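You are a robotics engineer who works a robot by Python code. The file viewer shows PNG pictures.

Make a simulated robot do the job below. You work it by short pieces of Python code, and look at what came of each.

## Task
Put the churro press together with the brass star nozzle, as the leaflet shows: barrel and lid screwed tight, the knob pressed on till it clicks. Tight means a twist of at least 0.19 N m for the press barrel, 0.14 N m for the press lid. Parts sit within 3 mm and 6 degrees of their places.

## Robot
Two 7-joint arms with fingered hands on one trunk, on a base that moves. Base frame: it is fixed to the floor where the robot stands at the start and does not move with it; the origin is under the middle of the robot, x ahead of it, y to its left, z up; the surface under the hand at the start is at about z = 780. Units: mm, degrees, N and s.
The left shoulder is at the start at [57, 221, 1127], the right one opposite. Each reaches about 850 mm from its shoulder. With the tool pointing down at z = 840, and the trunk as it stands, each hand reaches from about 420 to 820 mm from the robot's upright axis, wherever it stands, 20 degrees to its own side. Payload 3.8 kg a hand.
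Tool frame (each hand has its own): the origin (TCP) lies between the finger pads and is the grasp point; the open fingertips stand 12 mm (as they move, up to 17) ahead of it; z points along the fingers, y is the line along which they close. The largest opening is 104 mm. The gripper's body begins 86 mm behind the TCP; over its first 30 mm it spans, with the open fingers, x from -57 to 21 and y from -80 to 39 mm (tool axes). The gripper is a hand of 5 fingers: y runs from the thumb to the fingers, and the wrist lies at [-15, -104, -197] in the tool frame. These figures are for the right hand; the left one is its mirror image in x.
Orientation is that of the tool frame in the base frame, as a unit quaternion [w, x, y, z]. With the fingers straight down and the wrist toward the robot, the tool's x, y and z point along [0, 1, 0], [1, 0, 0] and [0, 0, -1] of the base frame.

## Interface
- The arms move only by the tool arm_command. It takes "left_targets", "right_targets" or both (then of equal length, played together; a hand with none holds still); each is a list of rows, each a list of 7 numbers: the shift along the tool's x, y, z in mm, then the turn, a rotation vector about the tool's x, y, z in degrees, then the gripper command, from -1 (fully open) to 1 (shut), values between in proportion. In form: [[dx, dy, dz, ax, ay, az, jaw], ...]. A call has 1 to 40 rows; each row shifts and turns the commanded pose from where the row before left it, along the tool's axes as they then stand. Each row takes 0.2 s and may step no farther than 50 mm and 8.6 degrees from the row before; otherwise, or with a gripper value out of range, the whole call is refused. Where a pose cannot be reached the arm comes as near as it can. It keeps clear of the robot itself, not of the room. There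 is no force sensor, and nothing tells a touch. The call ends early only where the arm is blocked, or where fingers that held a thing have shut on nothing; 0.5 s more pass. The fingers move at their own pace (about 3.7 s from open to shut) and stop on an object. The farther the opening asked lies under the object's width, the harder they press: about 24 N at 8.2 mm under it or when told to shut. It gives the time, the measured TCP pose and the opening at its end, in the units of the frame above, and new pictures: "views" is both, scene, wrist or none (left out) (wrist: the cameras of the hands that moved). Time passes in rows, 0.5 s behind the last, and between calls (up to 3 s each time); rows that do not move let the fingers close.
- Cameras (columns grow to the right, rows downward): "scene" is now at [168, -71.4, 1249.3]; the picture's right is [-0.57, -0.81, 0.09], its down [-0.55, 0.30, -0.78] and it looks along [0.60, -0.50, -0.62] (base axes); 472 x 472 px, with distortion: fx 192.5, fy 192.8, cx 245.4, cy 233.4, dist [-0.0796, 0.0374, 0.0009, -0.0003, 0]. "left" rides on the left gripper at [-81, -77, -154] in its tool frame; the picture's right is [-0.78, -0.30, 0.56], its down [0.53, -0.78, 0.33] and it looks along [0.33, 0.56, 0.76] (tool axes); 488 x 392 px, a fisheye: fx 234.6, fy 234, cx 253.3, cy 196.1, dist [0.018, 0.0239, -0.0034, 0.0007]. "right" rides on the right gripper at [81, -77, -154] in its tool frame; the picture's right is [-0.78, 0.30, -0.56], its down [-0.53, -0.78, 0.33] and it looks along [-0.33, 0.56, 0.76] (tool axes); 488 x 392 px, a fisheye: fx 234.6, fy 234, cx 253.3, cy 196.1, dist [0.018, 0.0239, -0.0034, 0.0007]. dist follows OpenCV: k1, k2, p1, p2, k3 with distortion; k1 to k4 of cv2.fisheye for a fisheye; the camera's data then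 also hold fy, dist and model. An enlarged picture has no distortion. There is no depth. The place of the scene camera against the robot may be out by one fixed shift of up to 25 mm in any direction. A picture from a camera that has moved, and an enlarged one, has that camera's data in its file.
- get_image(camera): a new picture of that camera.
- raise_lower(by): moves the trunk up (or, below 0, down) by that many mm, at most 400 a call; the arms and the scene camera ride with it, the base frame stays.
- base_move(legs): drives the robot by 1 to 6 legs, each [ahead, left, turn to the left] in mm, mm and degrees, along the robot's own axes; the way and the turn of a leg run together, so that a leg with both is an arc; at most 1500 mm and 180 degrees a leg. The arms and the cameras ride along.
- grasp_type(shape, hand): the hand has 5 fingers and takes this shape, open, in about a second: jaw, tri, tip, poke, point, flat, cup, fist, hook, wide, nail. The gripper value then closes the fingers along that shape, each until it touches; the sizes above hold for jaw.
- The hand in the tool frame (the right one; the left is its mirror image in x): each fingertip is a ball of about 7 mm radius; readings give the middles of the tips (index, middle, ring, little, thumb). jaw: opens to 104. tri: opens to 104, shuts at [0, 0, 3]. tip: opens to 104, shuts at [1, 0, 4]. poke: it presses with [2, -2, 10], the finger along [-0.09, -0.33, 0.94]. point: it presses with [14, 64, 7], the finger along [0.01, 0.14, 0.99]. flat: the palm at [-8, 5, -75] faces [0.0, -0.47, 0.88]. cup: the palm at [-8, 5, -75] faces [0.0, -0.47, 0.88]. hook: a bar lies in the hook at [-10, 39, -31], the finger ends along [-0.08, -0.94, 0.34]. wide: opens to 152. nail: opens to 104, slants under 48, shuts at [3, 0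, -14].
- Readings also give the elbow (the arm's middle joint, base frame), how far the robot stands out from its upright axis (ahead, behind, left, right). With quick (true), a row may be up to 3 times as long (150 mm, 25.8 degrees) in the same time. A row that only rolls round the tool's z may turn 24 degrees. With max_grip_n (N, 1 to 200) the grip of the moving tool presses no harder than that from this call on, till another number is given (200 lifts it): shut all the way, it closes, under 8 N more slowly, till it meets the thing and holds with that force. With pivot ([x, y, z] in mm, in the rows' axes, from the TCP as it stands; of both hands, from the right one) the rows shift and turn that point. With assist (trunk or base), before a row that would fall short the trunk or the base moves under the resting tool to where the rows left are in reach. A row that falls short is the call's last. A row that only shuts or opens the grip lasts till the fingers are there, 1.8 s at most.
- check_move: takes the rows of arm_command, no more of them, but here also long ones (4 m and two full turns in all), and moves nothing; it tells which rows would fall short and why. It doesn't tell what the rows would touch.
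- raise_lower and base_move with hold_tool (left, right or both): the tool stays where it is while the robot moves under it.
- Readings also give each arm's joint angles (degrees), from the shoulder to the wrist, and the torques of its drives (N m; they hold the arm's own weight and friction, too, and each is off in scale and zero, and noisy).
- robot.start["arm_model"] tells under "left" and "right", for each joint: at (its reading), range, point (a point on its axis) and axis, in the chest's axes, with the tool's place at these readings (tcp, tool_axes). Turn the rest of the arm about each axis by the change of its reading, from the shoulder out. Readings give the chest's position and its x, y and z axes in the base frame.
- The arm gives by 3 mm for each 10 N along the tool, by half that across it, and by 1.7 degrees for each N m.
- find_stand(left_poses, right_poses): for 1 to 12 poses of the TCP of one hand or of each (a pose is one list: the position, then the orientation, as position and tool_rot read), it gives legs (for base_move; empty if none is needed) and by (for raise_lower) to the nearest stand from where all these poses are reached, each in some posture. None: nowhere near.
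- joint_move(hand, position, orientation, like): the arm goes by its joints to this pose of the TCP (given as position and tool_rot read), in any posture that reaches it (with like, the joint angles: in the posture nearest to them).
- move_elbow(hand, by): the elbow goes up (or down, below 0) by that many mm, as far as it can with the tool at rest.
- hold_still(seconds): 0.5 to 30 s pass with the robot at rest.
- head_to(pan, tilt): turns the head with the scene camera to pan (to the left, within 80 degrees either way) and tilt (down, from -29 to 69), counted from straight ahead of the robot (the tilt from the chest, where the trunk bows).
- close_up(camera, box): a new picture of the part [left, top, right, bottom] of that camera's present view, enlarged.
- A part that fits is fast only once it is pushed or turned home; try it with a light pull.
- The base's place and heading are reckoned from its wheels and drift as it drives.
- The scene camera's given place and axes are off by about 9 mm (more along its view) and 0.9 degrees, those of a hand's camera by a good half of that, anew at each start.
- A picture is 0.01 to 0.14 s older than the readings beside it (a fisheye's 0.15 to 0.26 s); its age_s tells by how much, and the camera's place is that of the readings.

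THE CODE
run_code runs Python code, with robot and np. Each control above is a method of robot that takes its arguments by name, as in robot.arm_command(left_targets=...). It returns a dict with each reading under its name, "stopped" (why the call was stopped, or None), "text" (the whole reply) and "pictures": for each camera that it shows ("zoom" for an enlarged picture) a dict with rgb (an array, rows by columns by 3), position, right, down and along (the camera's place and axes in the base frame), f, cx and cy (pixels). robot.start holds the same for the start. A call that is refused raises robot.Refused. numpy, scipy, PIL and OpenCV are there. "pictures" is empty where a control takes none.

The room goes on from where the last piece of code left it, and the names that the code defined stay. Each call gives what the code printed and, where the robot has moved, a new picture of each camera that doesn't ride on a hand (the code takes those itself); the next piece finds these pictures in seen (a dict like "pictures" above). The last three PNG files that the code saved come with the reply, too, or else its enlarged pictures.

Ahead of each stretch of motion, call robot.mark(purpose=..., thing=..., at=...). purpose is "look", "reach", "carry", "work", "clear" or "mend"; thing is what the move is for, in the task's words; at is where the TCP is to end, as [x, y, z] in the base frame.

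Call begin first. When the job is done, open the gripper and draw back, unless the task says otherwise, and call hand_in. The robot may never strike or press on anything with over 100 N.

Request:
begin()

```text
The code runs in /workdir/runs/start0.
time_s: 0.0
left_position: [488.2, -98.1, 1100.6]
left_tool_rot: [0.0, 0.708, 0.706, 0.001]
left_finger_gap: 103.6
left_shape: jaw
left_fingertips: [[-6.2, 58.2, 3.2], [11.4, 58.6, 3.7], [27.1, 60.7, 0.8], [42.5, 57.9, -19.1], [-0.4, -58.6, 1.8]]
left_joint angles: [95.2, -0.3, -57.2, 91.3, 44.2, -115.2, 68.1]
left_joint torques: [14.72, -0.43, 7.05, 0.96, -0.58, 0.23, 0.07]
left_elbow: [347.0, 197.4, 1121.5]
right_position: [379.2, -408.8, 1085.7]
right_tool_rot: [0.0, 0.707, 0.708, 0.001]
right_finger_gap: 103.9
right_shape: jaw
right_fingertips: [[6.1, 57.6, 2.4], [-11.3, 59.3, 4.3], [-28.5, 58.8, 0.2], [-43.0, 57.5, -18.8], [-0.1, -59.4, 2.5]]
right_joint angles: [59.3, 126.7, -33.7, 126.0, 112.8, -57.2, 14.0]
right_joint torques: [2.5, 6.35, 7.3, -3.37, -0.18, 0.73, -0.09]
right_elbow: [-51.4, -467.3, 1249.1]
trunk travel left (down, up): [-207.0, 249.0]
robot x, y, heading: [-1.0, -2.0, 0.0]
stands out: [564.0, 316.0, 301.0, 537.0]
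chest position: [18.0, -0.2, 1132.8]
chest axes: [[0.9866, 0.0, -0.163], [0.0, 1.0, 0.0001], [0.163, -0.0001, 0.9866]]
head pan, tilt: [-35.6, 30.9]
at 0 s; pictures: scene
```

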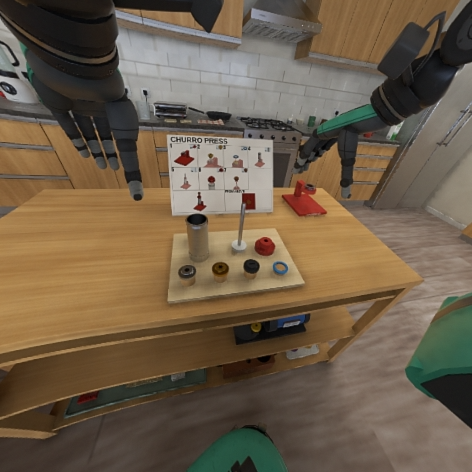

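```python
from PIL import Image
import json
def save(p,name,scale=1):
    im=Image.fromarray(np.asarray(p['rgb']).astype(np.uint8))
    if scale!=1: im=im.resize((int(im.width*scale),int(im.height*scale)),Image.LANCZOS)
    im.save(name)
print(robot.start.keys())
print({k:v for k,v in robot.start['pictures']['scene'].items() if k!='rgb'})
print(robot.start['arm_model'])
r=robot.close_up(camera='scene',box=[160,125,280,225]); z1=r['pictures']['zoom']; save(z1,'a.png')
print(r['text']); print({k:v for k,v in z1.items() if k!='rgb'}, z1['rgb'].shape)
r=robot.close_up(camera='scene',box=[160,190,310,310]); z2=r['pictures']['zoom']; save(z2,'b.png')
r=robot.close_up(camera='scene',box=[270,165,340,235]); z3=r['pictures']['zoom']; save(z3,'c.png')
```

```text
dict_keys(['stopped', 'text', 'time_s', 'left_position', 'left_tool_rot', 'left_finger_gap', 'left_shape', 'left_fingertips', 'left_joint angles', 'left_joint torques', 'left_elbow', 'right_position', 'right_tool_rot', 'right_finger_gap', 'right_shape', 'right_fingertips', 'right_joint angles', 'right_joint torques', 'right_elbow', 'trunk travel left (down, up)', 'robot x, y, heading', 'stands out', 'chest position', 'chest axes', 'head pan, tilt', 'pictures', 'arm_model'])
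{'position': array([ 168. ,  -71.4, 1249.3]), 'right': array([-0.5741, -0.8133,  0.0947]), 'down': array([-0.5521,  0.299 , -0.7783]), 'along': array([ 0.6047, -0.4991, -0.6207]), 'f': 192.5, 'cx': 245.4, 'cy': 233.4, 'fy': 192.8, 'dist': array([-0.0796,  0.0374,  0.0009, -0.0003,  0.    ]), 'model': 'radial', 'age_s': 0.032}
{'left': {'at': [95.21, -0.26, -57.17, 91.25, 44.2, -115.17, 68.13], 'range': [[-66.0, 170.0], [-23.0, 147.0], [-147.0, 147.0], [2.0, 144.0], [-164.0, 164.0], [-115.0, 115.0], [-172.0, 172.0]], 'point': [[39.7, 152.2, 0.2], [39.7, 221.2, 0.2], [127.0, 220.8, 8.2], [329.0, 195.1, 42.7], [350.5, 106.2, 102.2], [333.8, -81.1, 222.0], [373.6, -81.1, 184.1]], 'axis': [[0.0, -1.0, 0.0001], [-0.0909, 0.0001, 0.9959], [-0.9958, 0.0046, -0.0909], [0.0739, -0.5422, -0.837], [0.0749, 0.8399, -0.5375], [-0.6403, -0.3727, -0.6717], [-0.7238, -0.0002, 0.69]], 'slides': [False, False, False, False, False, False, False], 'tcp': [469.0, -96.1, 44.4], 'tool_axes': [[-0.0003, 1.0, -0.0001], [0.9867, 0.0003, 0.1628], [0.1628, 0.0, -0.9867]]}, 'right': {'at': [59.31, 126.68, -33.69, 125.98, 112.83, -57.16, 13.98], 'range': [[-66.0, 170.0], [-23.0, 147.0], [-147.0, 147.0], [2.0, 144.0], [-164.0, 164.0], [-115.0, 115.0], [-172.0, 172.0]], 'point': [[39.7, -151.9, 0.2], [39.7, -221.0, 0.3], [-5.3, -291.2, 27.0], [-86.4, -464.9, 103.7], [15.5, -468.6, 142.2], [228.5, -423.3, 190.5], [268.3, -423.3, 152.5]], 'axis': [[0.0, -1.0, 0.0001], [-0.5103, -0.0001, -0.86], [-0.5137, -0.8019, 0.3049], [-0.2908, 0.4971, 0.8175], [0.955, 0.2031, 0.2162], [0.1668, -0.9704, 0.1748], [0.724, 0.0002, -0.6898]], 'slides': [False, False, False, False, False, False, False], 'tcp': [363.7, -408.2, 12.9], 'tool_axes': [[-0.0002, 1.0, 0.0001], [0.9866, 0.0002, 0.163], [0.163, 0.0001, -0.9866]]}}
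3.81 times; it has an f, cx and cy of its own
{'position': array([ 168. ,  -71.4, 1249.3]), 'right': array([-0.5741, -0.8133,  0.0947]), 'down': array([-0.5521,  0.299 , -0.7783]), 'along': array([ 0.6047, -0.4991, -0.6207]), 'f': 733.7, 'cx': 336.5, 'cy': 465.4, 'age_s': 0.032} (472, 472, 3)
at 0 s; pictures: a.png, b.png, c.png
```

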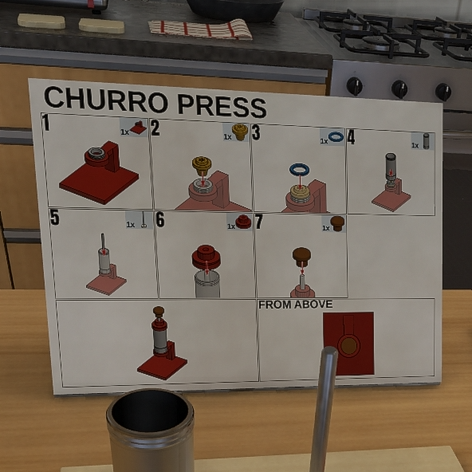

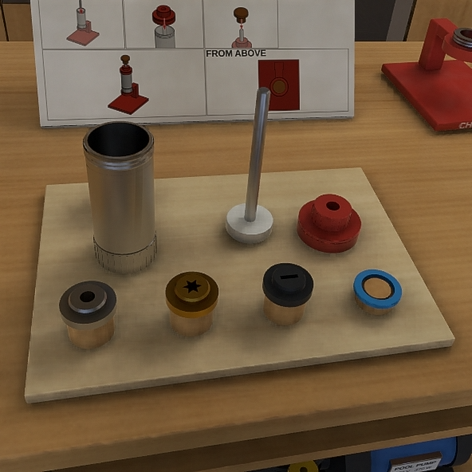

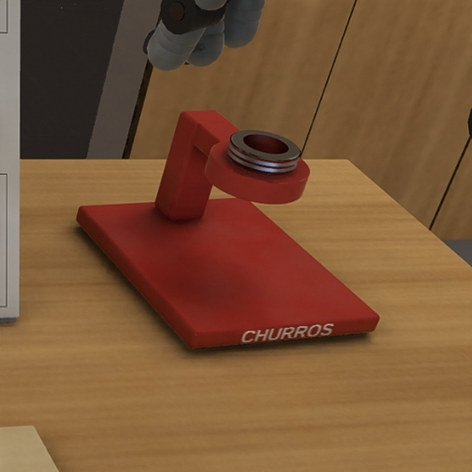

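```python
def cu(box,cam='scene'):
    return robot.close_up(camera=cam,box=box)['pictures']['zoom']
a=cu([168,142,222,196]); save(a,'a.png',2)
b=cu([218,142,272,196]); save(b,'b.png',2)
c=cu([168,172,222,226]); save(c,'c.png',2)
```

```text
at 0 s; pictures: a.png, b.png, c.png
```

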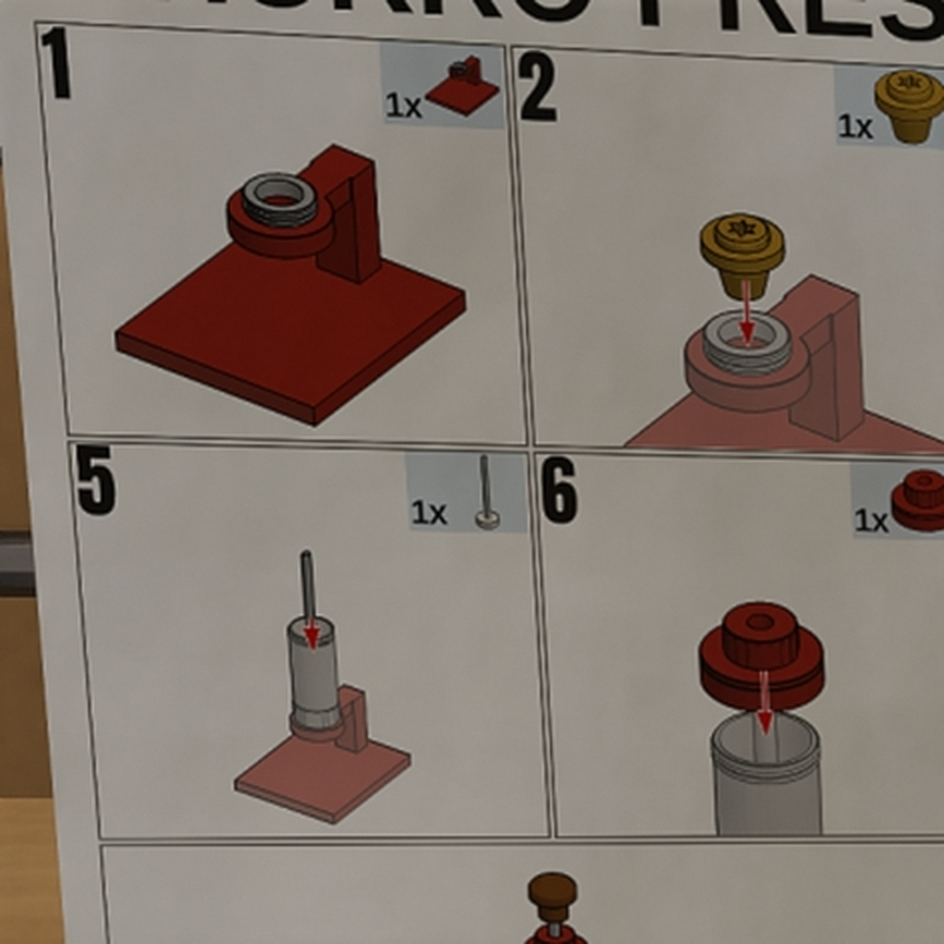

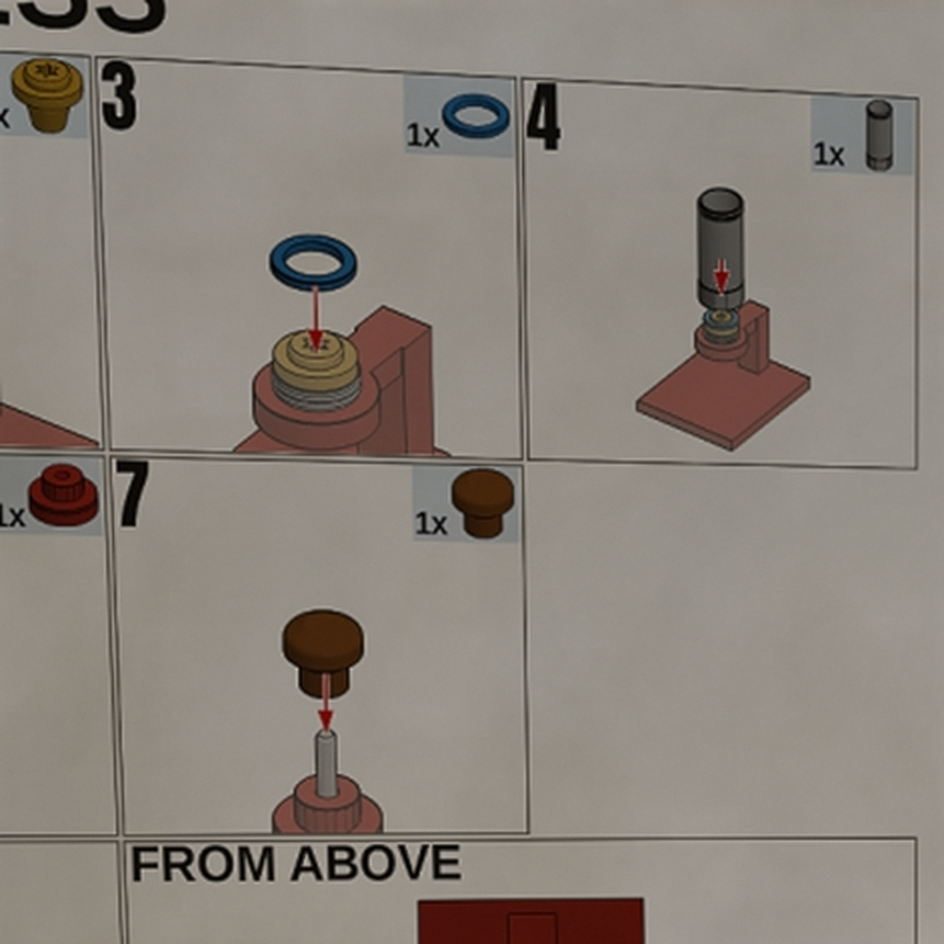

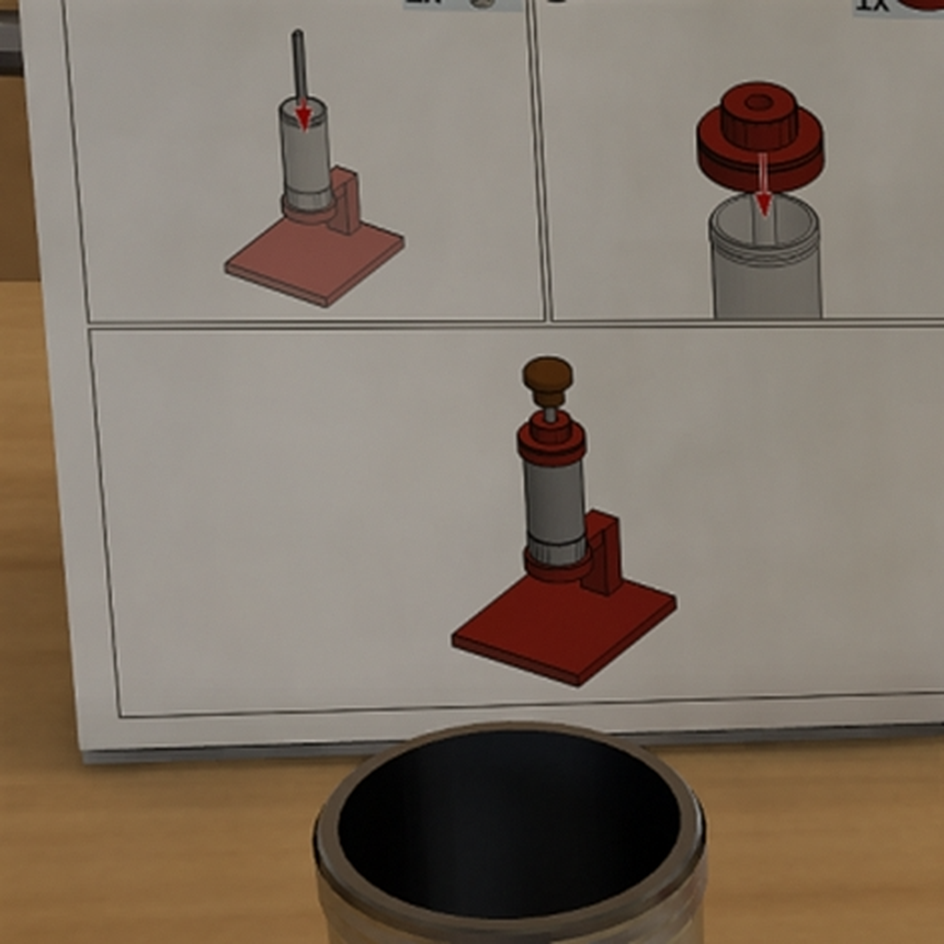

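```python
L0=robot.get_image(camera='left')['pictures']['left']; save(L0,'a.png',2)
R0=robot.get_image(camera='right')['pictures']['right']; save(R0,'b.png',2)
S0=robot.get_image(camera='scene')['pictures']['scene']; save(S0,'c.png',2)
for p in (L0,R0,S0): print({k:v for k,v in p.items() if k!='rgb'})
```

```text
{'position': array([ 411. , -176.6, 1255.6]), 'right': array([-0.2955, -0.776 , -0.5572]), 'down': array([-0.7776,  0.5343, -0.3317]), 'along': array([ 0.5551,  0.3353, -0.7612]), 'f': 234.6, 'cx': 253.3, 'cy': 196.1, 'fy': 234.0, 'dist': array([ 0.018 ,  0.0239, -0.0034,  0.0007]), 'model': 'fisheye', 'age_s': 0.188}
{'position': array([ 301. , -327.5, 1241.3]), 'right': array([ 0.2952, -0.7773,  0.5556]), 'down': array([-0.7784, -0.5328, -0.332 ]), 'along': array([ 0.5541, -0.3345, -0.7623]), 'f': 234.6, 'cx': 253.3, 'cy': 196.1, 'fy': 234.0, 'dist': array([ 0.018 ,  0.0239, -0.0034,  0.0007]), 'model': 'fisheye', 'age_s': 0.174}
{'position': array([ 168. ,  -71.4, 1249.3]), 'right': array([-0.5741, -0.8133,  0.0947]), 'down': array([-0.5521,  0.299 , -0.7783]), 'along': array([ 0.6047, -0.4991, -0.6207]), 'f': 192.5, 'cx': 245.4, 'cy': 233.4, 'fy': 192.8, 'dist': array([-0.0796,  0.0374,  0.0009, -0.0003,  0.    ]), 'model': 'radial', 'age_s': 0.032}
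at 0 s; pictures: a.png, b.png, c.png
```

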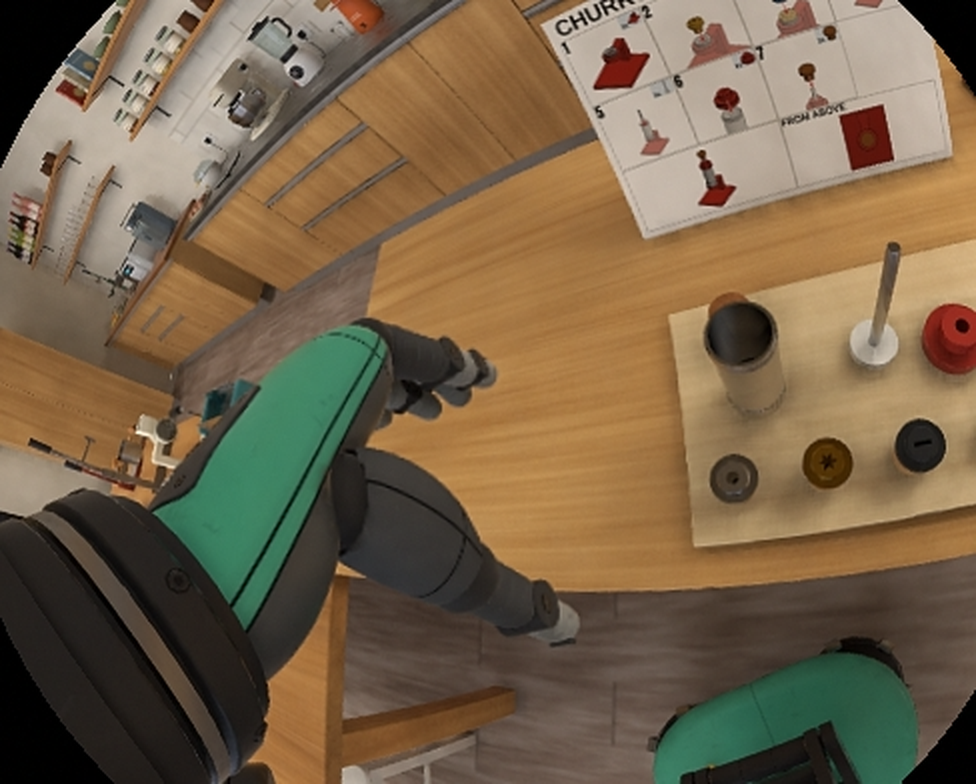

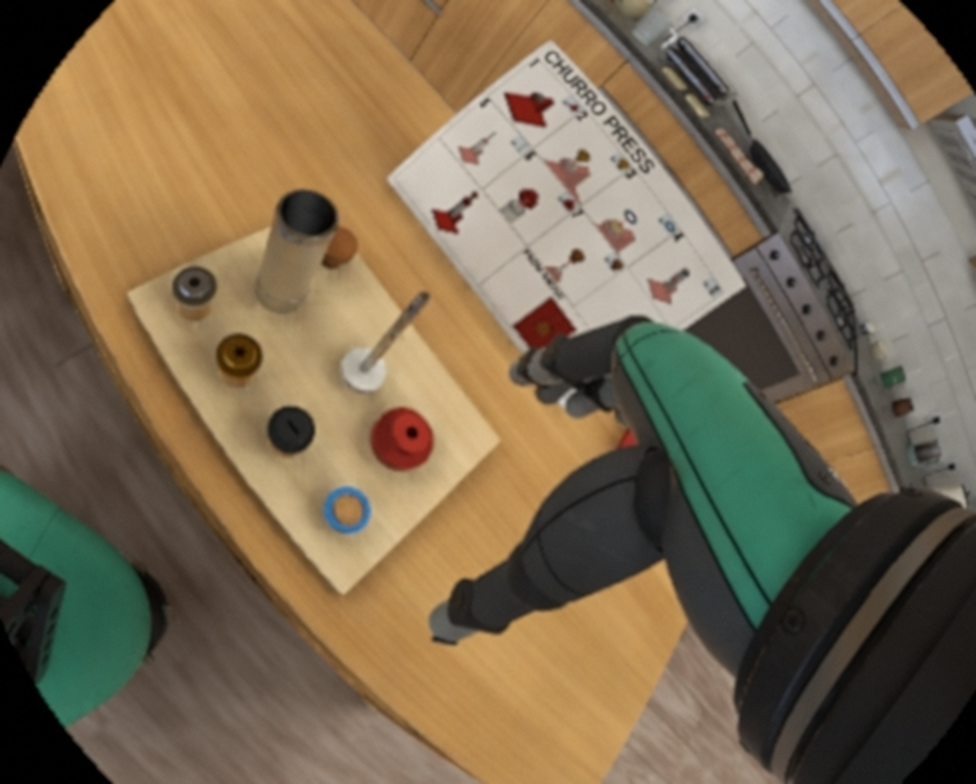

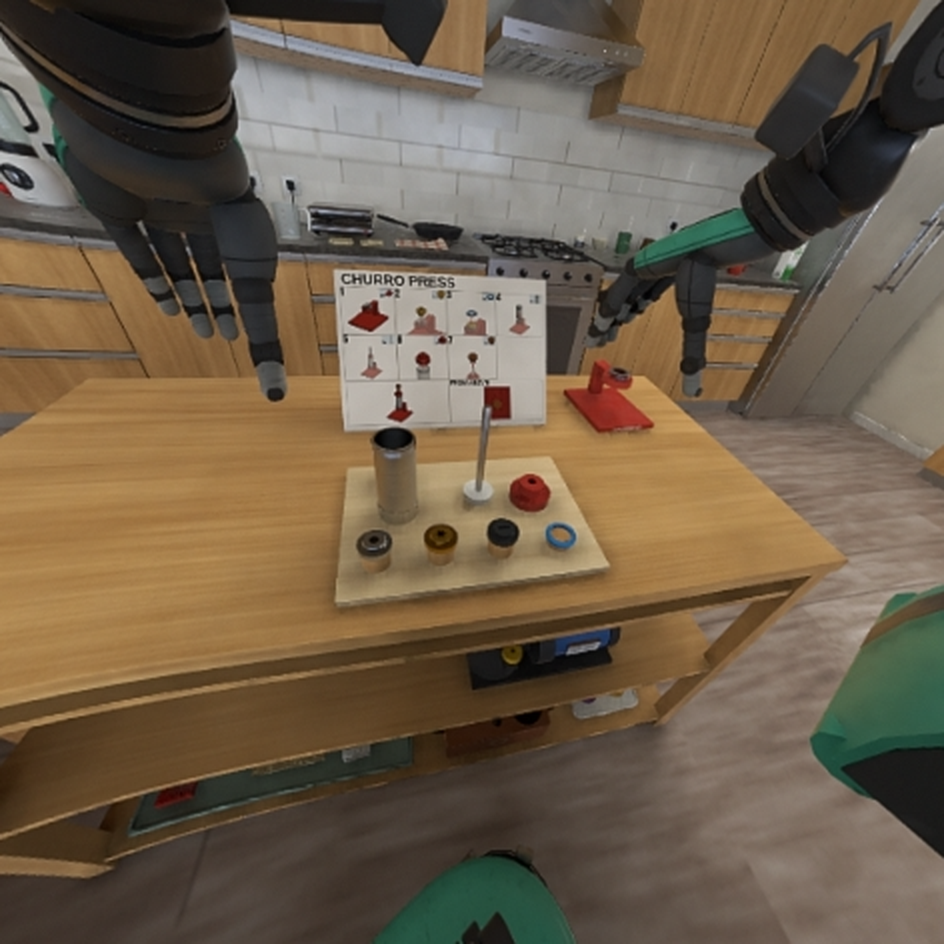

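```python
import cv2
from scipy.spatial.transform import Rotation as Rot
from scipy.optimize import least_squares
np.set_printoptions(precision=2,suppress=True,linewidth=160)
def camR(p):
    R=np.array([p['right'],p['down'],p['along']],float).T
    U,_,Vt=np.linalg.svd(R); return U@Vt
def Kof(p): return np.array([[p['f'],0,p['cx']],[0,p.get('fy',p['f']),p['cy']],[0,0,1.]])
def ray(p,uv):
    uv=np.array(uv,float).reshape(-1,1,2); m=p.get('model')
    if m=='fisheye': n=cv2.fisheye.undistortPoints(uv,Kof(p),np.array(p['dist'],float))
    elif m=='radial': n=cv2.undistortPointsIter(uv,Kof(p),np.array(p['dist'],float),None,None,(3,100,1e-9))
    else: n=(uv-[p['cx'],p['cy']])/p['f']
    n=n.reshape(-1,2); d=np.c_[n,np.ones(len(n))]@camR(p).T
    d/=np.linalg.norm(d,axis=1)[:,None]
    return d[0] if len(d)==1 else d
def proj(p,X):
    X=np.array(X,float).reshape(-1,3); c=(X-p['position'])@camR(p); m=p.get('model')
    if m=='fisheye': u=cv2.fisheye.projectPoints(c.reshape(-1,1,3),np.zeros(3),np.zeros(3),Kof(p),np.array(p['dist'],float))[0]
    elif m=='radial': u=cv2.projectPoints(c.reshape(-1,1,3),np.zeros(3),np.zeros(3),Kof(p),np.array(p['dist'],float))[0]
    else: u=c[:,:2]/c[:,2:]*p['f']+[p['cx'],p['cy']]
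    u=u.reshape(-1,2); return u[0] if len(u)==1 else u
def onz(p,uv,z):
    d=ray(p,uv); o=np.array(p['position']); return o+d*((z-o[2])/d[...,2])[...,None]
def tri(obs):
    A=np.zeros((3,3)); b=np.zeros(3); ds=[]
    for p,uv in obs:
        d=ray(p,uv); M=np.eye(3)-np.outer(d,d); A+=M; b+=M@p['position']; ds.append((M,p['position']))
    X=np.linalg.solve(A,b); return X,[round(float(np.linalg.norm(M@(X-o))),1) for M,o in ds]
h=lambda *a:np.array(a)/2-0.25
print('board FL',tri([(S0,h(336,602)),(L0,h(694,545)),(R0,h(129,293))]))
print('board FR',tri([(S0,h(608,566)),(R0,h(343,590))]))
print('board BR',tri([(S0,h(550,457)),(R0,h(500,440))]))
print('board BL',tri([(S0,h(348,468)),(L0,h(669,315))]))
print('brass',tri([(S0,h(441,535)),(L0,h(828,461)),(R0,h(240,353))]))
print('steel',tri([(S0,h(374,541)),(L0,h(733,478)),(R0,h(195,284))]))
print('rod top',tri([(S0,h(487,409)),(L0,h(894,247)),(R0,h(424,296))]))
print('lid',tri([(S0,h(532,481)),(L0,h(962,326)),(R0,h(412,433))]))
print('barrel top',tri([(S0,h(394,438)),(L0,h(741,332)),(R0,h(307,213))]))
print('ring',tri([(S0,h(561,534)),(R0,h(347,510))]))
for n,uv in dict(tabFR=(846,561),tabBR=(642,376),tabBL=(90,379),tabF=(0,703),stFL=(598,432),stFR=(654,427),stBL=(564,395),leafL=(344,432),leafR=(546,426)).items(): print(n,onz(S0,h(*uv),780))
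```

```text
board FL (array([ 473.92, -101.54,  792.99]), [6.8, 2.5, 7.6])
board FR (array([ 326.84, -434.95,  817.59]), [3.8, 3.8])
board BR (array([ 539.58, -515.89,  837.5 ]), [2.3, 2.3])
board BL (array([ 681.82, -193.37,  836.45]), [1.1, 1.1])
brass (array([ 468.53, -246.67,  844.34]), [5.1, 5.8, 6.8])
steel (array([ 501.39, -168.35,  842.94]), [7.2, 4.3, 8.9])
rod top (array([ 534.95, -351.8 ,  974.23]), [8.7, 8.8, 8.3])
lid (array([ 491.96, -421.46,  848.4 ]), [8.0, 10.1, 6.4])
barrel top (array([ 564.35, -231.55,  944.76]), [9.6, 5.4, 11.4])
ring (array([ 393.02, -402.26,  838.53]), [0.2, 0.2])
tabFR [ 111.6  -850.75  780.  ]
tabBR [  772.2  -1133.03   780.  ]
tabBL [1357.65  202.06  780.  ]
tabF [553.94 208.76 780.  ]
stFL [ 613.01 -748.43  780.  ]
stFR [ 561.57 -901.44  780.  ]
stBL [ 785.52 -802.43  780.  ]
leafL [ 872.24 -241.47  780.  ]
leafR [ 689.85 -651.43  780.  ]
at 0 s; pictures: none, as the robot has not moved
```

```python
ST0=robot.start
def zat(cam,X,size,p=None):
    p=p or robot.get_image(camera=cam)['pictures'][cam]
    u=proj(p,X); H,W=p['rgb'].shape[:2]
    l=int(round(min(max(u[0]-size/2,0),W-size))); t=int(round(min(max(u[1]-size/2,0),H-size)))
    z=cu([l,t,l+size,t+size],cam); z['cam']=cam; return z
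def mosaic(ps,name,scale=1,cols=2):
    ims=[Image.fromarray(np.asarray(p['rgb'] if isinstance(p,dict) else p).astype(np.uint8)) for p in ps]
    ims=[im.resize((int(im.width*scale),int(im.height*scale)),Image.LANCZOS) for im in ims]
    w=int(500*scale); rows=(len(ims)+cols-1)//cols
    M=Image.new('RGB',(w*cols,w*rows))
    for i,im in enumerate(ims): M.paste(im,((i%cols)*w,(i//cols)*w))
    M.save(name)
zl=cu([330,110,488,280],'left'); zr=cu([55,85,265,305],'right')
zl2=cu([170,150,310,335],'left'); zr2=cu([200,150,330,335],'right')
mosaic([zl,zr,zl2,zr2],'a.png')
for p in (zl,zr,zl2,zr2): print({k:v for k,v in p.items() if k!='rgb'},p['rgb'].shape)
print(robot.get_image(camera='left')['text'])
```

```text
{'position': array([ 411. , -176.6, 1255.6]), 'right': array([-0.3 , -0.78, -0.56]), 'down': array([-0.78,  0.53, -0.33]), 'along': array([ 0.56,  0.34, -0.76]), 'f': 406.6, 'cx': -137.7, 'cy': 247.1, 'age_s': 0.188} (488, 488, 3)
{'position': array([ 301. , -327.5, 1241.3]), 'right': array([ 0.3 , -0.78,  0.56]), 'down': array([-0.78, -0.53, -0.33]), 'along': array([ 0.55, -0.33, -0.76]), 'f': 368.9, 'cx': 453.6, 'cy': 246.8, 'age_s': 0.174} (488, 488, 3)
{'position': array([ 411. , -176.6, 1255.6]), 'right': array([-0.3 , -0.78, -0.56]), 'down': array([-0.78,  0.53, -0.33]), 'along': array([ 0.56,  0.34, -0.76]), 'f': 539.2, 'cx': 281.6, 'cy': 111.7, 'age_s': 0.188} (488, 488, 3)
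{'position': array([ 301. , -327.5, 1241.3]), 'right': array([ 0.3 , -0.78,  0.56]), 'down': array([-0.78, -0.53, -0.33]), 'along': array([ 0.55, -0.33, -0.76]), 'f': 542.7, 'cx': 210.8, 'cy': 111.8, 'age_s': 0.174} (488, 488, 3)
taken
at 0 s; pictures: a.png
```

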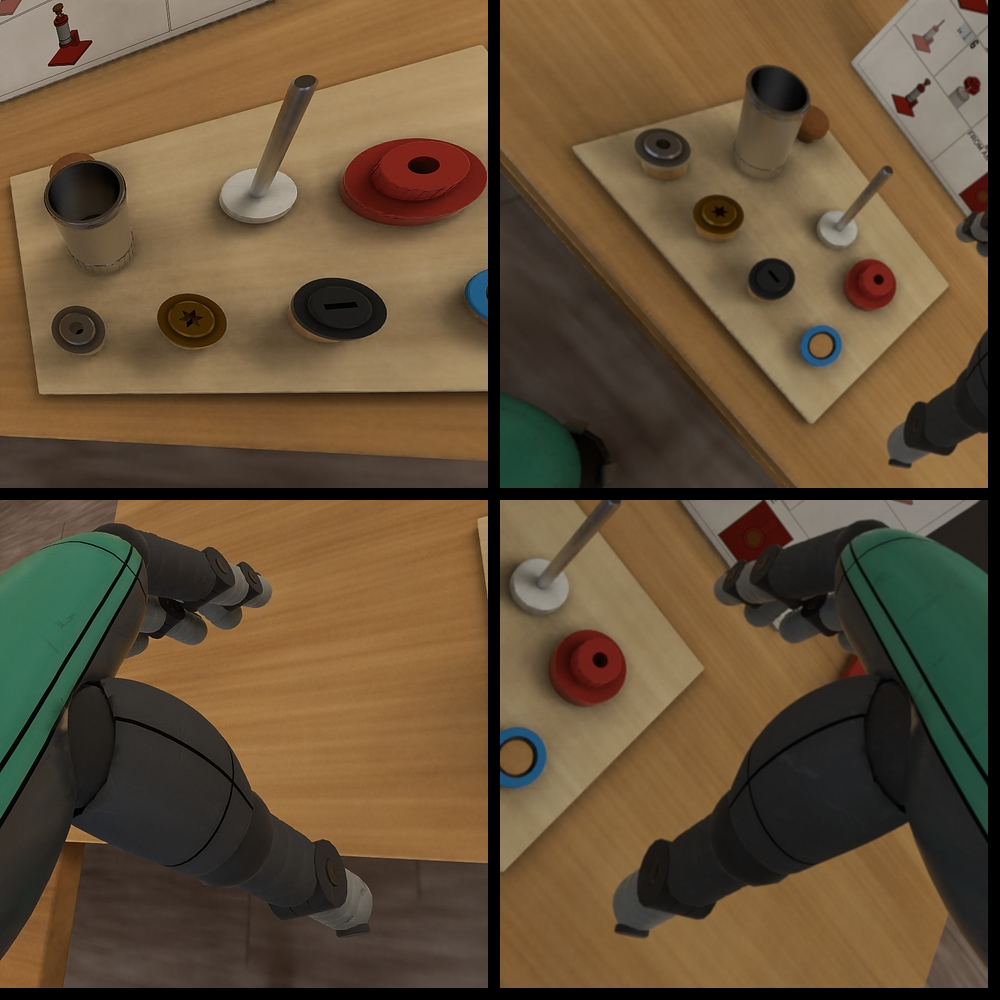

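```python
from PIL import ImageDraw
CAL={c:np.zeros(6) for c in ('scene','left','right')}   # dt (cam frame), dr (rad)
def cor(p,cal=None):
    """picture dict with calibrated pose"""
    c=(cal or CAL)[p['cam']]; R0=p['R0']; 
    R=R0@Rot.from_rotvec(c[3:6]).as_matrix()@p['Rrel']
    q=dict(p); q['position']=p['p0']+R0@c[:3]; q['right'],q['down'],q['along']=R.T
    return q
def tag(p,cam):
    p=dict(p); p['cam']=cam; p['R0']=camR(p); p['p0']=np.array(p['position'],float); p['Rrel']=np.eye(3); return p
def full(cam): return tag(robot.get_image(camera=cam)['pictures'][cam],cam)
def look(cam,X,half,N=500,p=None):
    p=p or full(cam); q=cor(p); X=np.array(X,float)
    a=X-q['position']; D=np.linalg.norm(a); a/=D
    r=np.cross(a,[0,0,1.]); r/=np.linalg.norm(r); d=np.cross(a,r)
    s=np.linspace(-1,1,5); pts=np.array([X+half*(i*r+j*d) for i in s for j in s])
    u=proj(q,pts); H,W=p['rgb'].shape[:2]
    box=[int(max(0,np.floor(u[:,0].min()))),int(max(0,np.floor(u[:,1].min()))),int(min(W,np.ceil(u[:,0].max()))),int(min(H,np.ceil(u[:,1].max())))]
    z=tag(cu(box,cam),cam); zc=cor(z)
    Rv=np.array([r,d,a]).T; f=N/2*D/half
    Kv=np.array([[f,0,(N-1)/2],[0,f,(N-1)/2],[0,0,1]])
    Rrel=camR(zc).T@Rv
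    Hm=Kof(z)@Rrel@np.linalg.inv(Kv)
    img=cv2.warpPerspective(np.asarray(z['rgb']).astype(np.uint8),Hm,(N,N),flags=cv2.INTER_CUBIC|cv2.WARP_INVERSE_MAP)
    v=dict(rgb=img,f=f,cx=(N-1)/2,cy=(N-1)/2,cam=cam,R0=z['R0'],p0=z['p0'],Rrel=Rrel)
    return cor(v)
def bright(img,g=0.7): return (255*(np.asarray(img)/255.)**g).astype(np.uint8)
def show(ps,name,cols=3,g=0.75):
    mosaic([bright(p['rgb'] if isinstance(p,dict) else p,g) for p in ps],name,1,cols)
F0={c:full(c) for c in CAL}
V0={}
for n,X,hf in [('brass',(468,-247,835),45),('barrel',(564,-232,935),55),('rod',(535,-352,965),40),('lid',(492,-421,835),55),('steel',(501,-168,835),45),('FL',(474,-101,795),40)]:
    V0[n]=[look(c,X,hf,p=F0[c]) for c in CAL]
show(V0['brass']+V0['barrel'],'a.png'); show(V0['rod']+V0['lid'],'b.png'); show(V0['steel']+V0['FL'],'c.png')
```

```text
at 0 s; pictures: a.png, b.png, c.png
```

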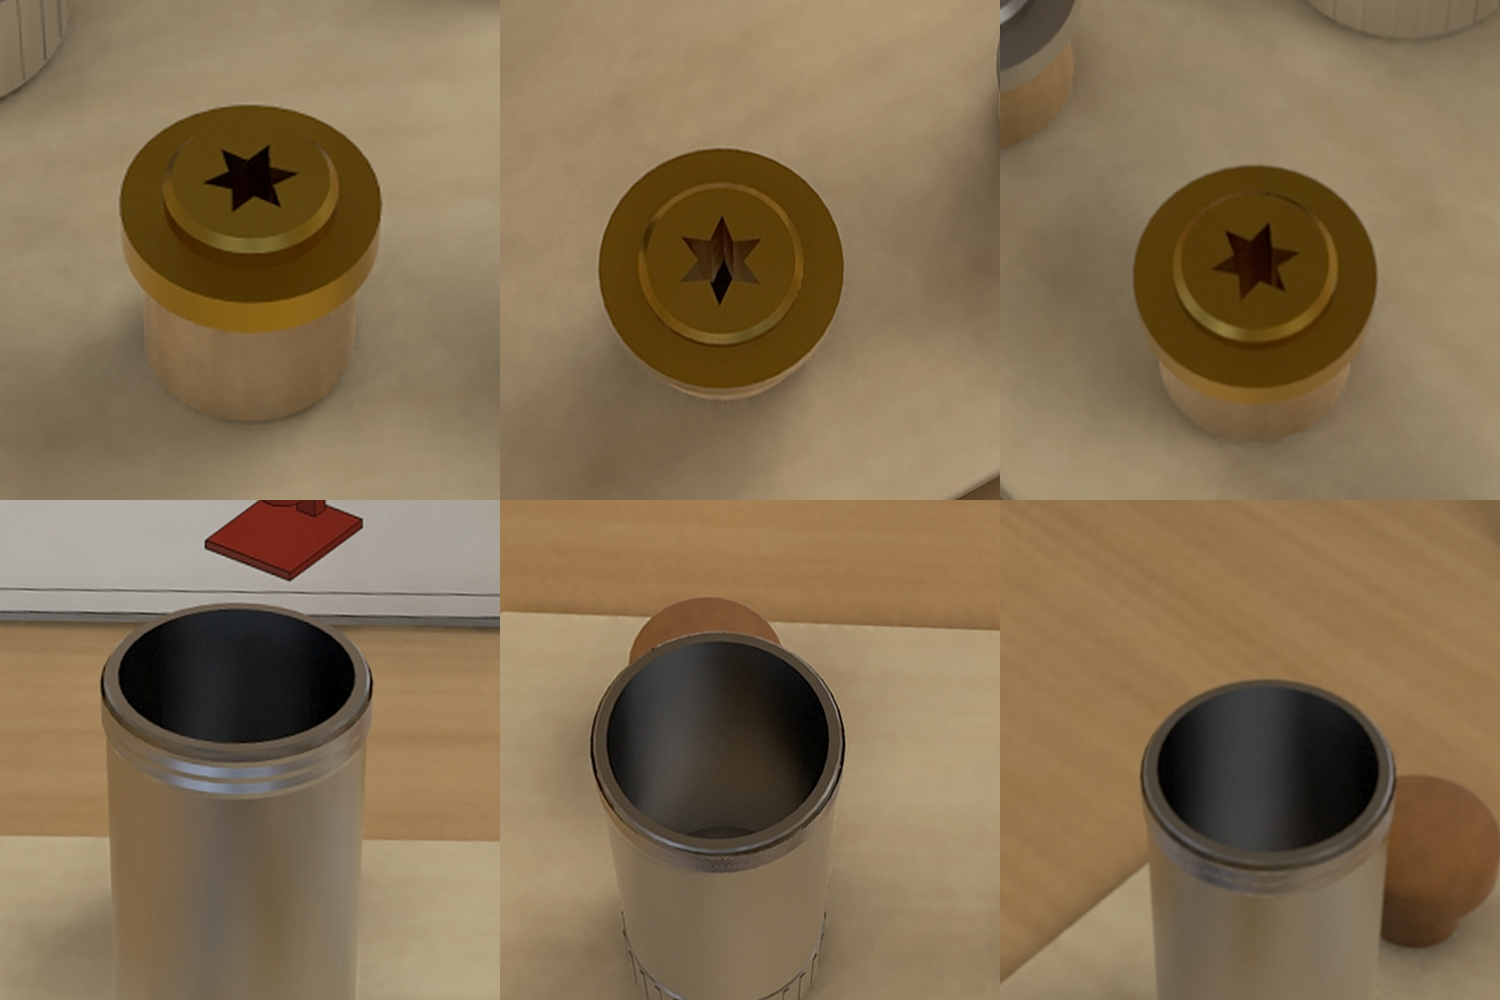

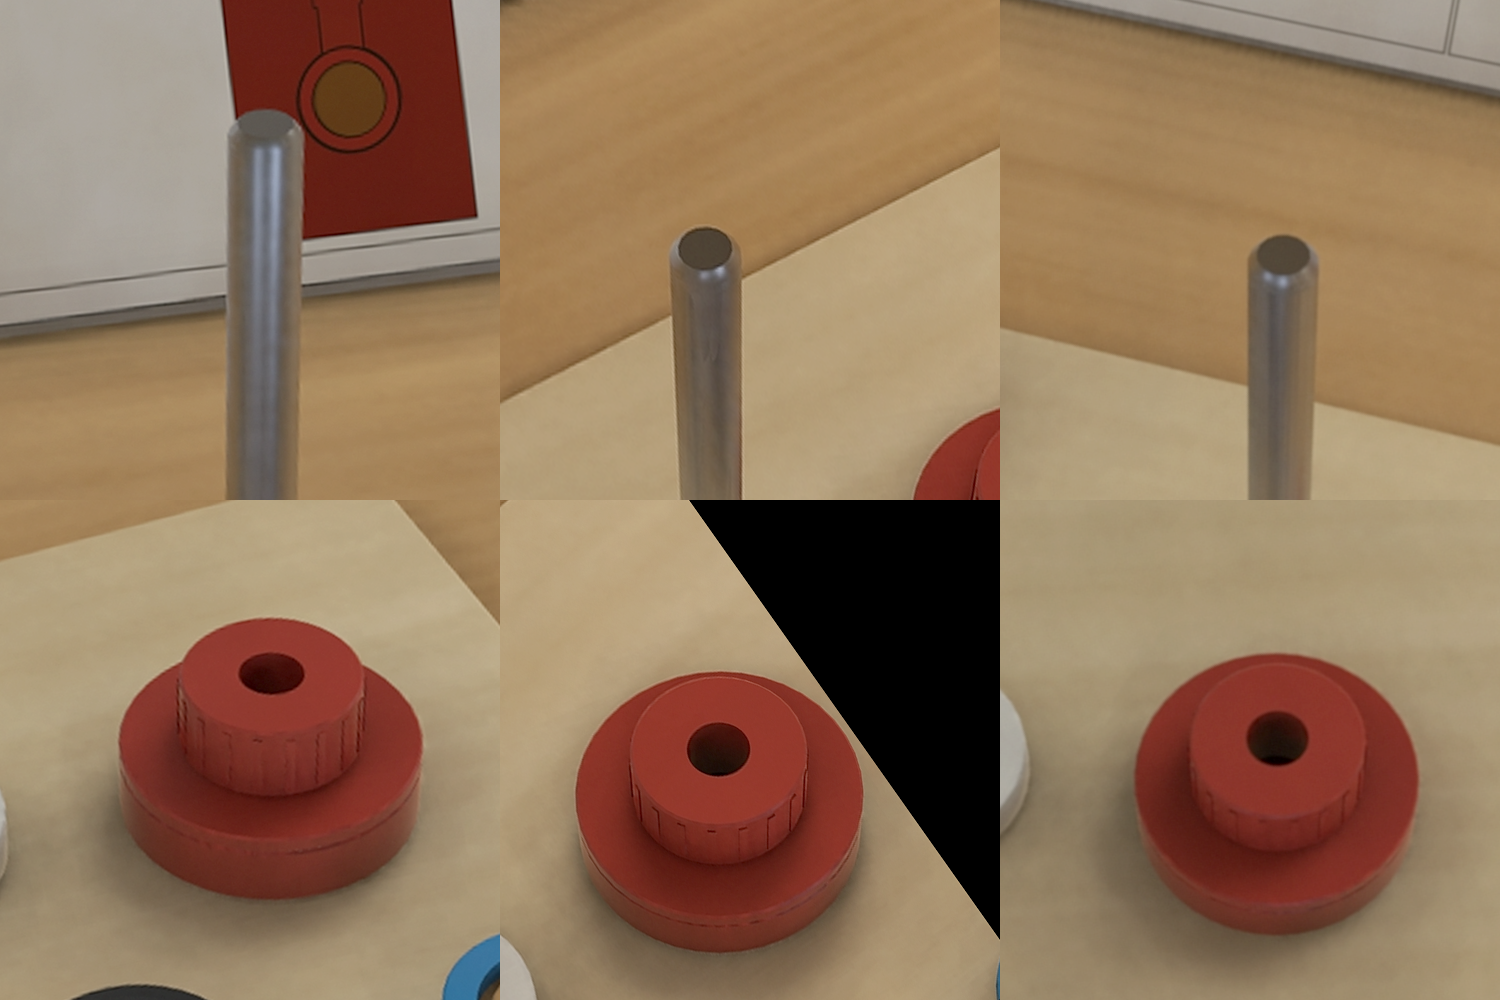

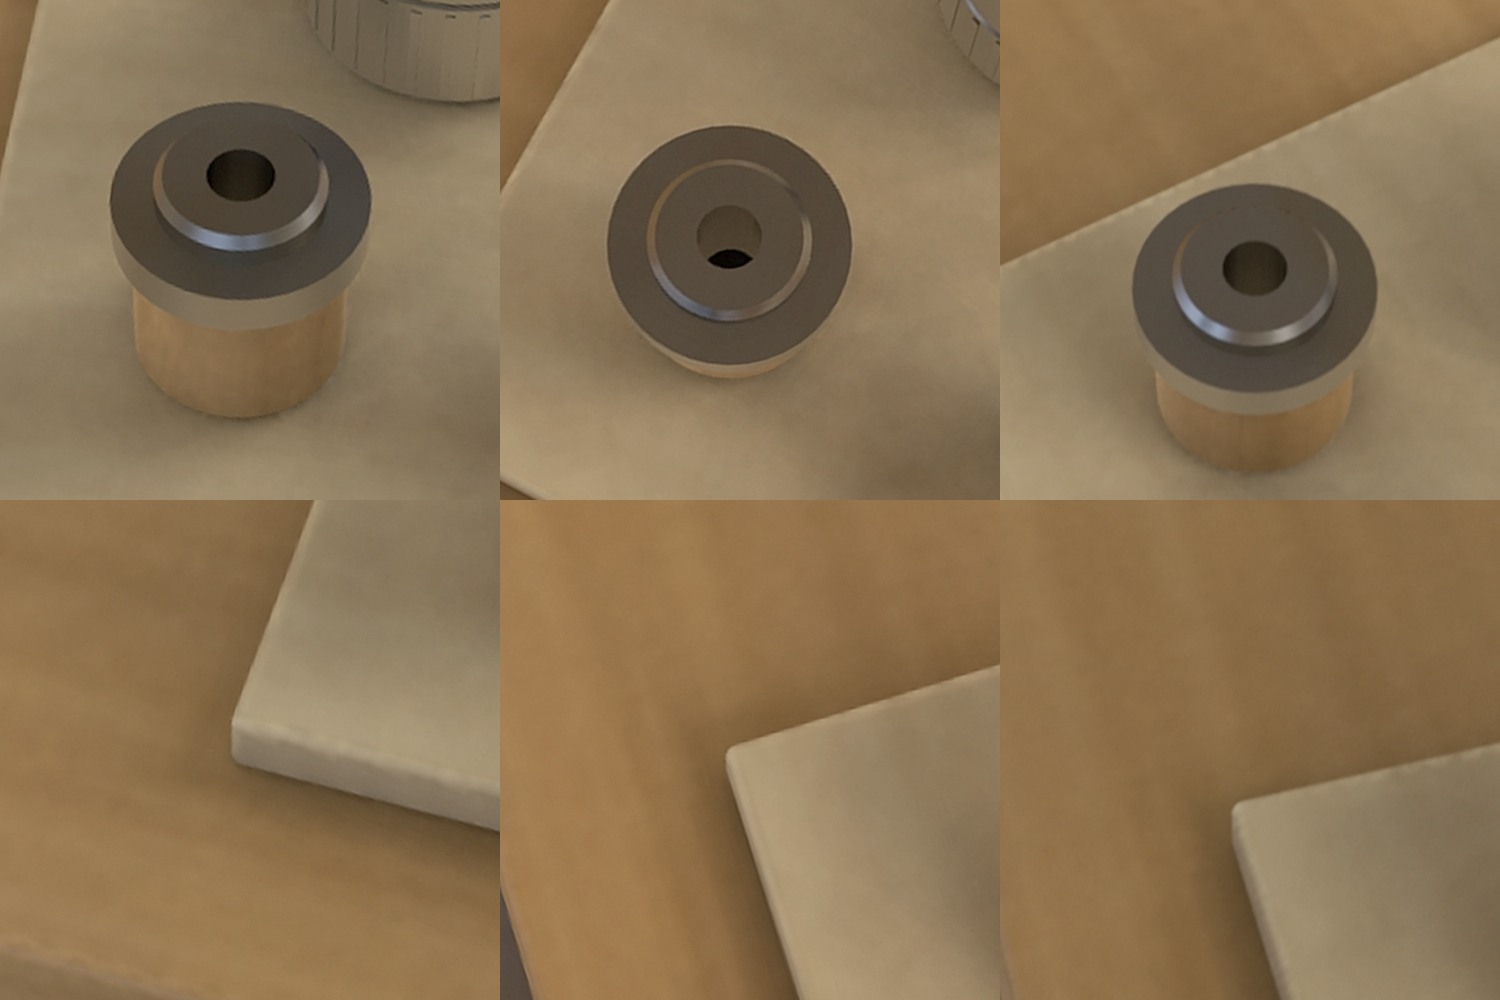

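```python
sift=cv2.SIFT_create(contrastThreshold=0.015)
def feats(v):
    if 'kp' not in v:
        g=cv2.cvtColor(v['rgb'],cv2.COLOR_RGB2GRAY); m=cv2.erode((v['rgb'].max(2)>0).astype(np.uint8)*255,np.ones((9,9)))
        k,d=sift.detectAndCompute(g,m); v['kp']=np.array([x.pt for x in k]); v['des']=d
    return v['kp'],v['des']
def match(a,b,thr=4,ratio=0.75):
    ka,da=feats(a); kb,db=feats(b)
    if len(ka)<8 or len(kb)<8: return np.zeros((0,2),int)
    ms=cv2.BFMatcher().knnMatch(da,db,k=2); g=np.array([(m.queryIdx,m.trainIdx) for m,n in ms if m.distance<ratio*n.distance])
    if len(g)<8: return np.zeros((0,2),int)
    Hm,inl=cv2.findHomography(ka[g[:,0]],kb[g[:,1]],cv2.RANSAC,thr)
    if Hm is None or inl.sum()<8: return np.zeros((0,2),int)
    g=g[inl.ravel()>0]
    if len(set(g[:,1]))<7: return np.zeros((0,2),int)
    return g
def tracks(vs,maxn=25):
    T={}
    for j in range(1,len(vs)):
        for a,b in match(vs[0],vs[j]): T.setdefault(a,[(vs[0],vs[0]['kp'][a])]).append((vs[j],vs[j]['kp'][b]))
    T=sorted(T.values(),key=lambda t:-len(t)+np.random.rand()*0.5); return T[:maxn]
def visible(p,X,m=15):
    q=cor(p); u=proj(q,X); H,W=p['rgb'].shape[:2]; d=np.array(X)-q['position']
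    return m<u[0]<W-m and m<u[1]<H-m and d@q['along']/np.linalg.norm(d)>0.5
cands=[tri([(S0,h(*a)),(R0,h(*b))])[0] for a,b in [((368,318),(528,108)),((400,405),(452,213)),((424,364),(522,203)),((497,403),(543,327)),((520,318),(668,287)),((425,283),(628,145)),((425,320),(572,170))]]
cands+= [S0['position']+ray(S0,h(*a))*D for a,D in [((340,220),2400),((410,240),2300),((530,265),2500),((20,160),2700),((560,650),1100),((180,790),1100)]]
TR0=[]
for X in cands:
    D=np.linalg.norm(X-S0['position'])
    vs=[look(c,X,D*0.09,p=F0[c]) for c in CAL if visible(F0[c],X)]
    t=tracks(vs) if len(vs)>1 else []
    TR0+=t; print(X,[v['cam'] for v in vs],len(t),sum(len(x)==3 for x in t))
def Rq(q): return Rot.from_quat([q[1],q[2],q[3],q[0]]).as_matrix()
def tipsW(s,hand): return np.array(s[hand+'_position'])+np.array(s[hand+'_fingertips'])@Rq(s[hand+'_tool_rot']).T
def drawpts(v,P,col=(0,255,0),r=None,img=None):
    img=v['rgb'].copy() if img is None else img; q=cor(v)
    for X in np.reshape(P,(-1,3)):
        u=proj(q,X); rr=2 if r is None else r*v['f']/np.linalg.norm(X-q['position'])
        cv2.circle(img,(int(u[0]*16),int(u[1]*16)),int(rr*16),col,1,cv2.LINE_AA,4)
    return img
tl,tr=tipsW(ST0,'left'),tipsW(ST0,'right')
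TV=[look('scene',tl[4],30,p=F0['scene']),look('scene',tr[4],30,p=F0['scene']),look('scene',tl[1],45,p=F0['scene']),look('left',tl[4],30,p=F0['left']),look('right',tr[4],30,p=F0['right']),look('scene',tr[1],45,p=F0['scene'])]
show([drawpts(v,np.r_[tl,tr],r=7) for v in TV],'a.png')
```

```text
[ 882.21 -326.65  990.89] ['scene', 'left', 'right'] 25 25
[ 771.83 -335.71  861.42] ['scene', 'left', 'right'] 25 25
[ 785.84 -394.22  928.88] ['scene', 'left', 'right'] 25 25
[ 685.74 -500.71  873.78] ['scene', 'left', 'right'] 25 7
[ 704.14 -550.61 1025.  ] ['scene', 'right'] 25 0
[ 886.83 -450.15 1042.98] ['scene', 'right'] 25 0
[ 808.53 -410.32  999.91] ['scene', 'right'] 25 0
[2449.81 -765.59  982.01] ['scene', 'right'] 13 0
[ 2225.54 -1045.85   922.24] ['scene', 'right'] 13 0
[ 2014.99 -1701.88   824.85] ['scene', 'right'] 25 0
[2833.63  320.76 1074.32] ['left'] 0 0
[ 396.99 -563.    292.28] ['scene', 'right'] 0 0
[594.84 238.27 283.94] ['scene', 'left', 'right'] 0 0
at 0 s; pictures: a.png
```

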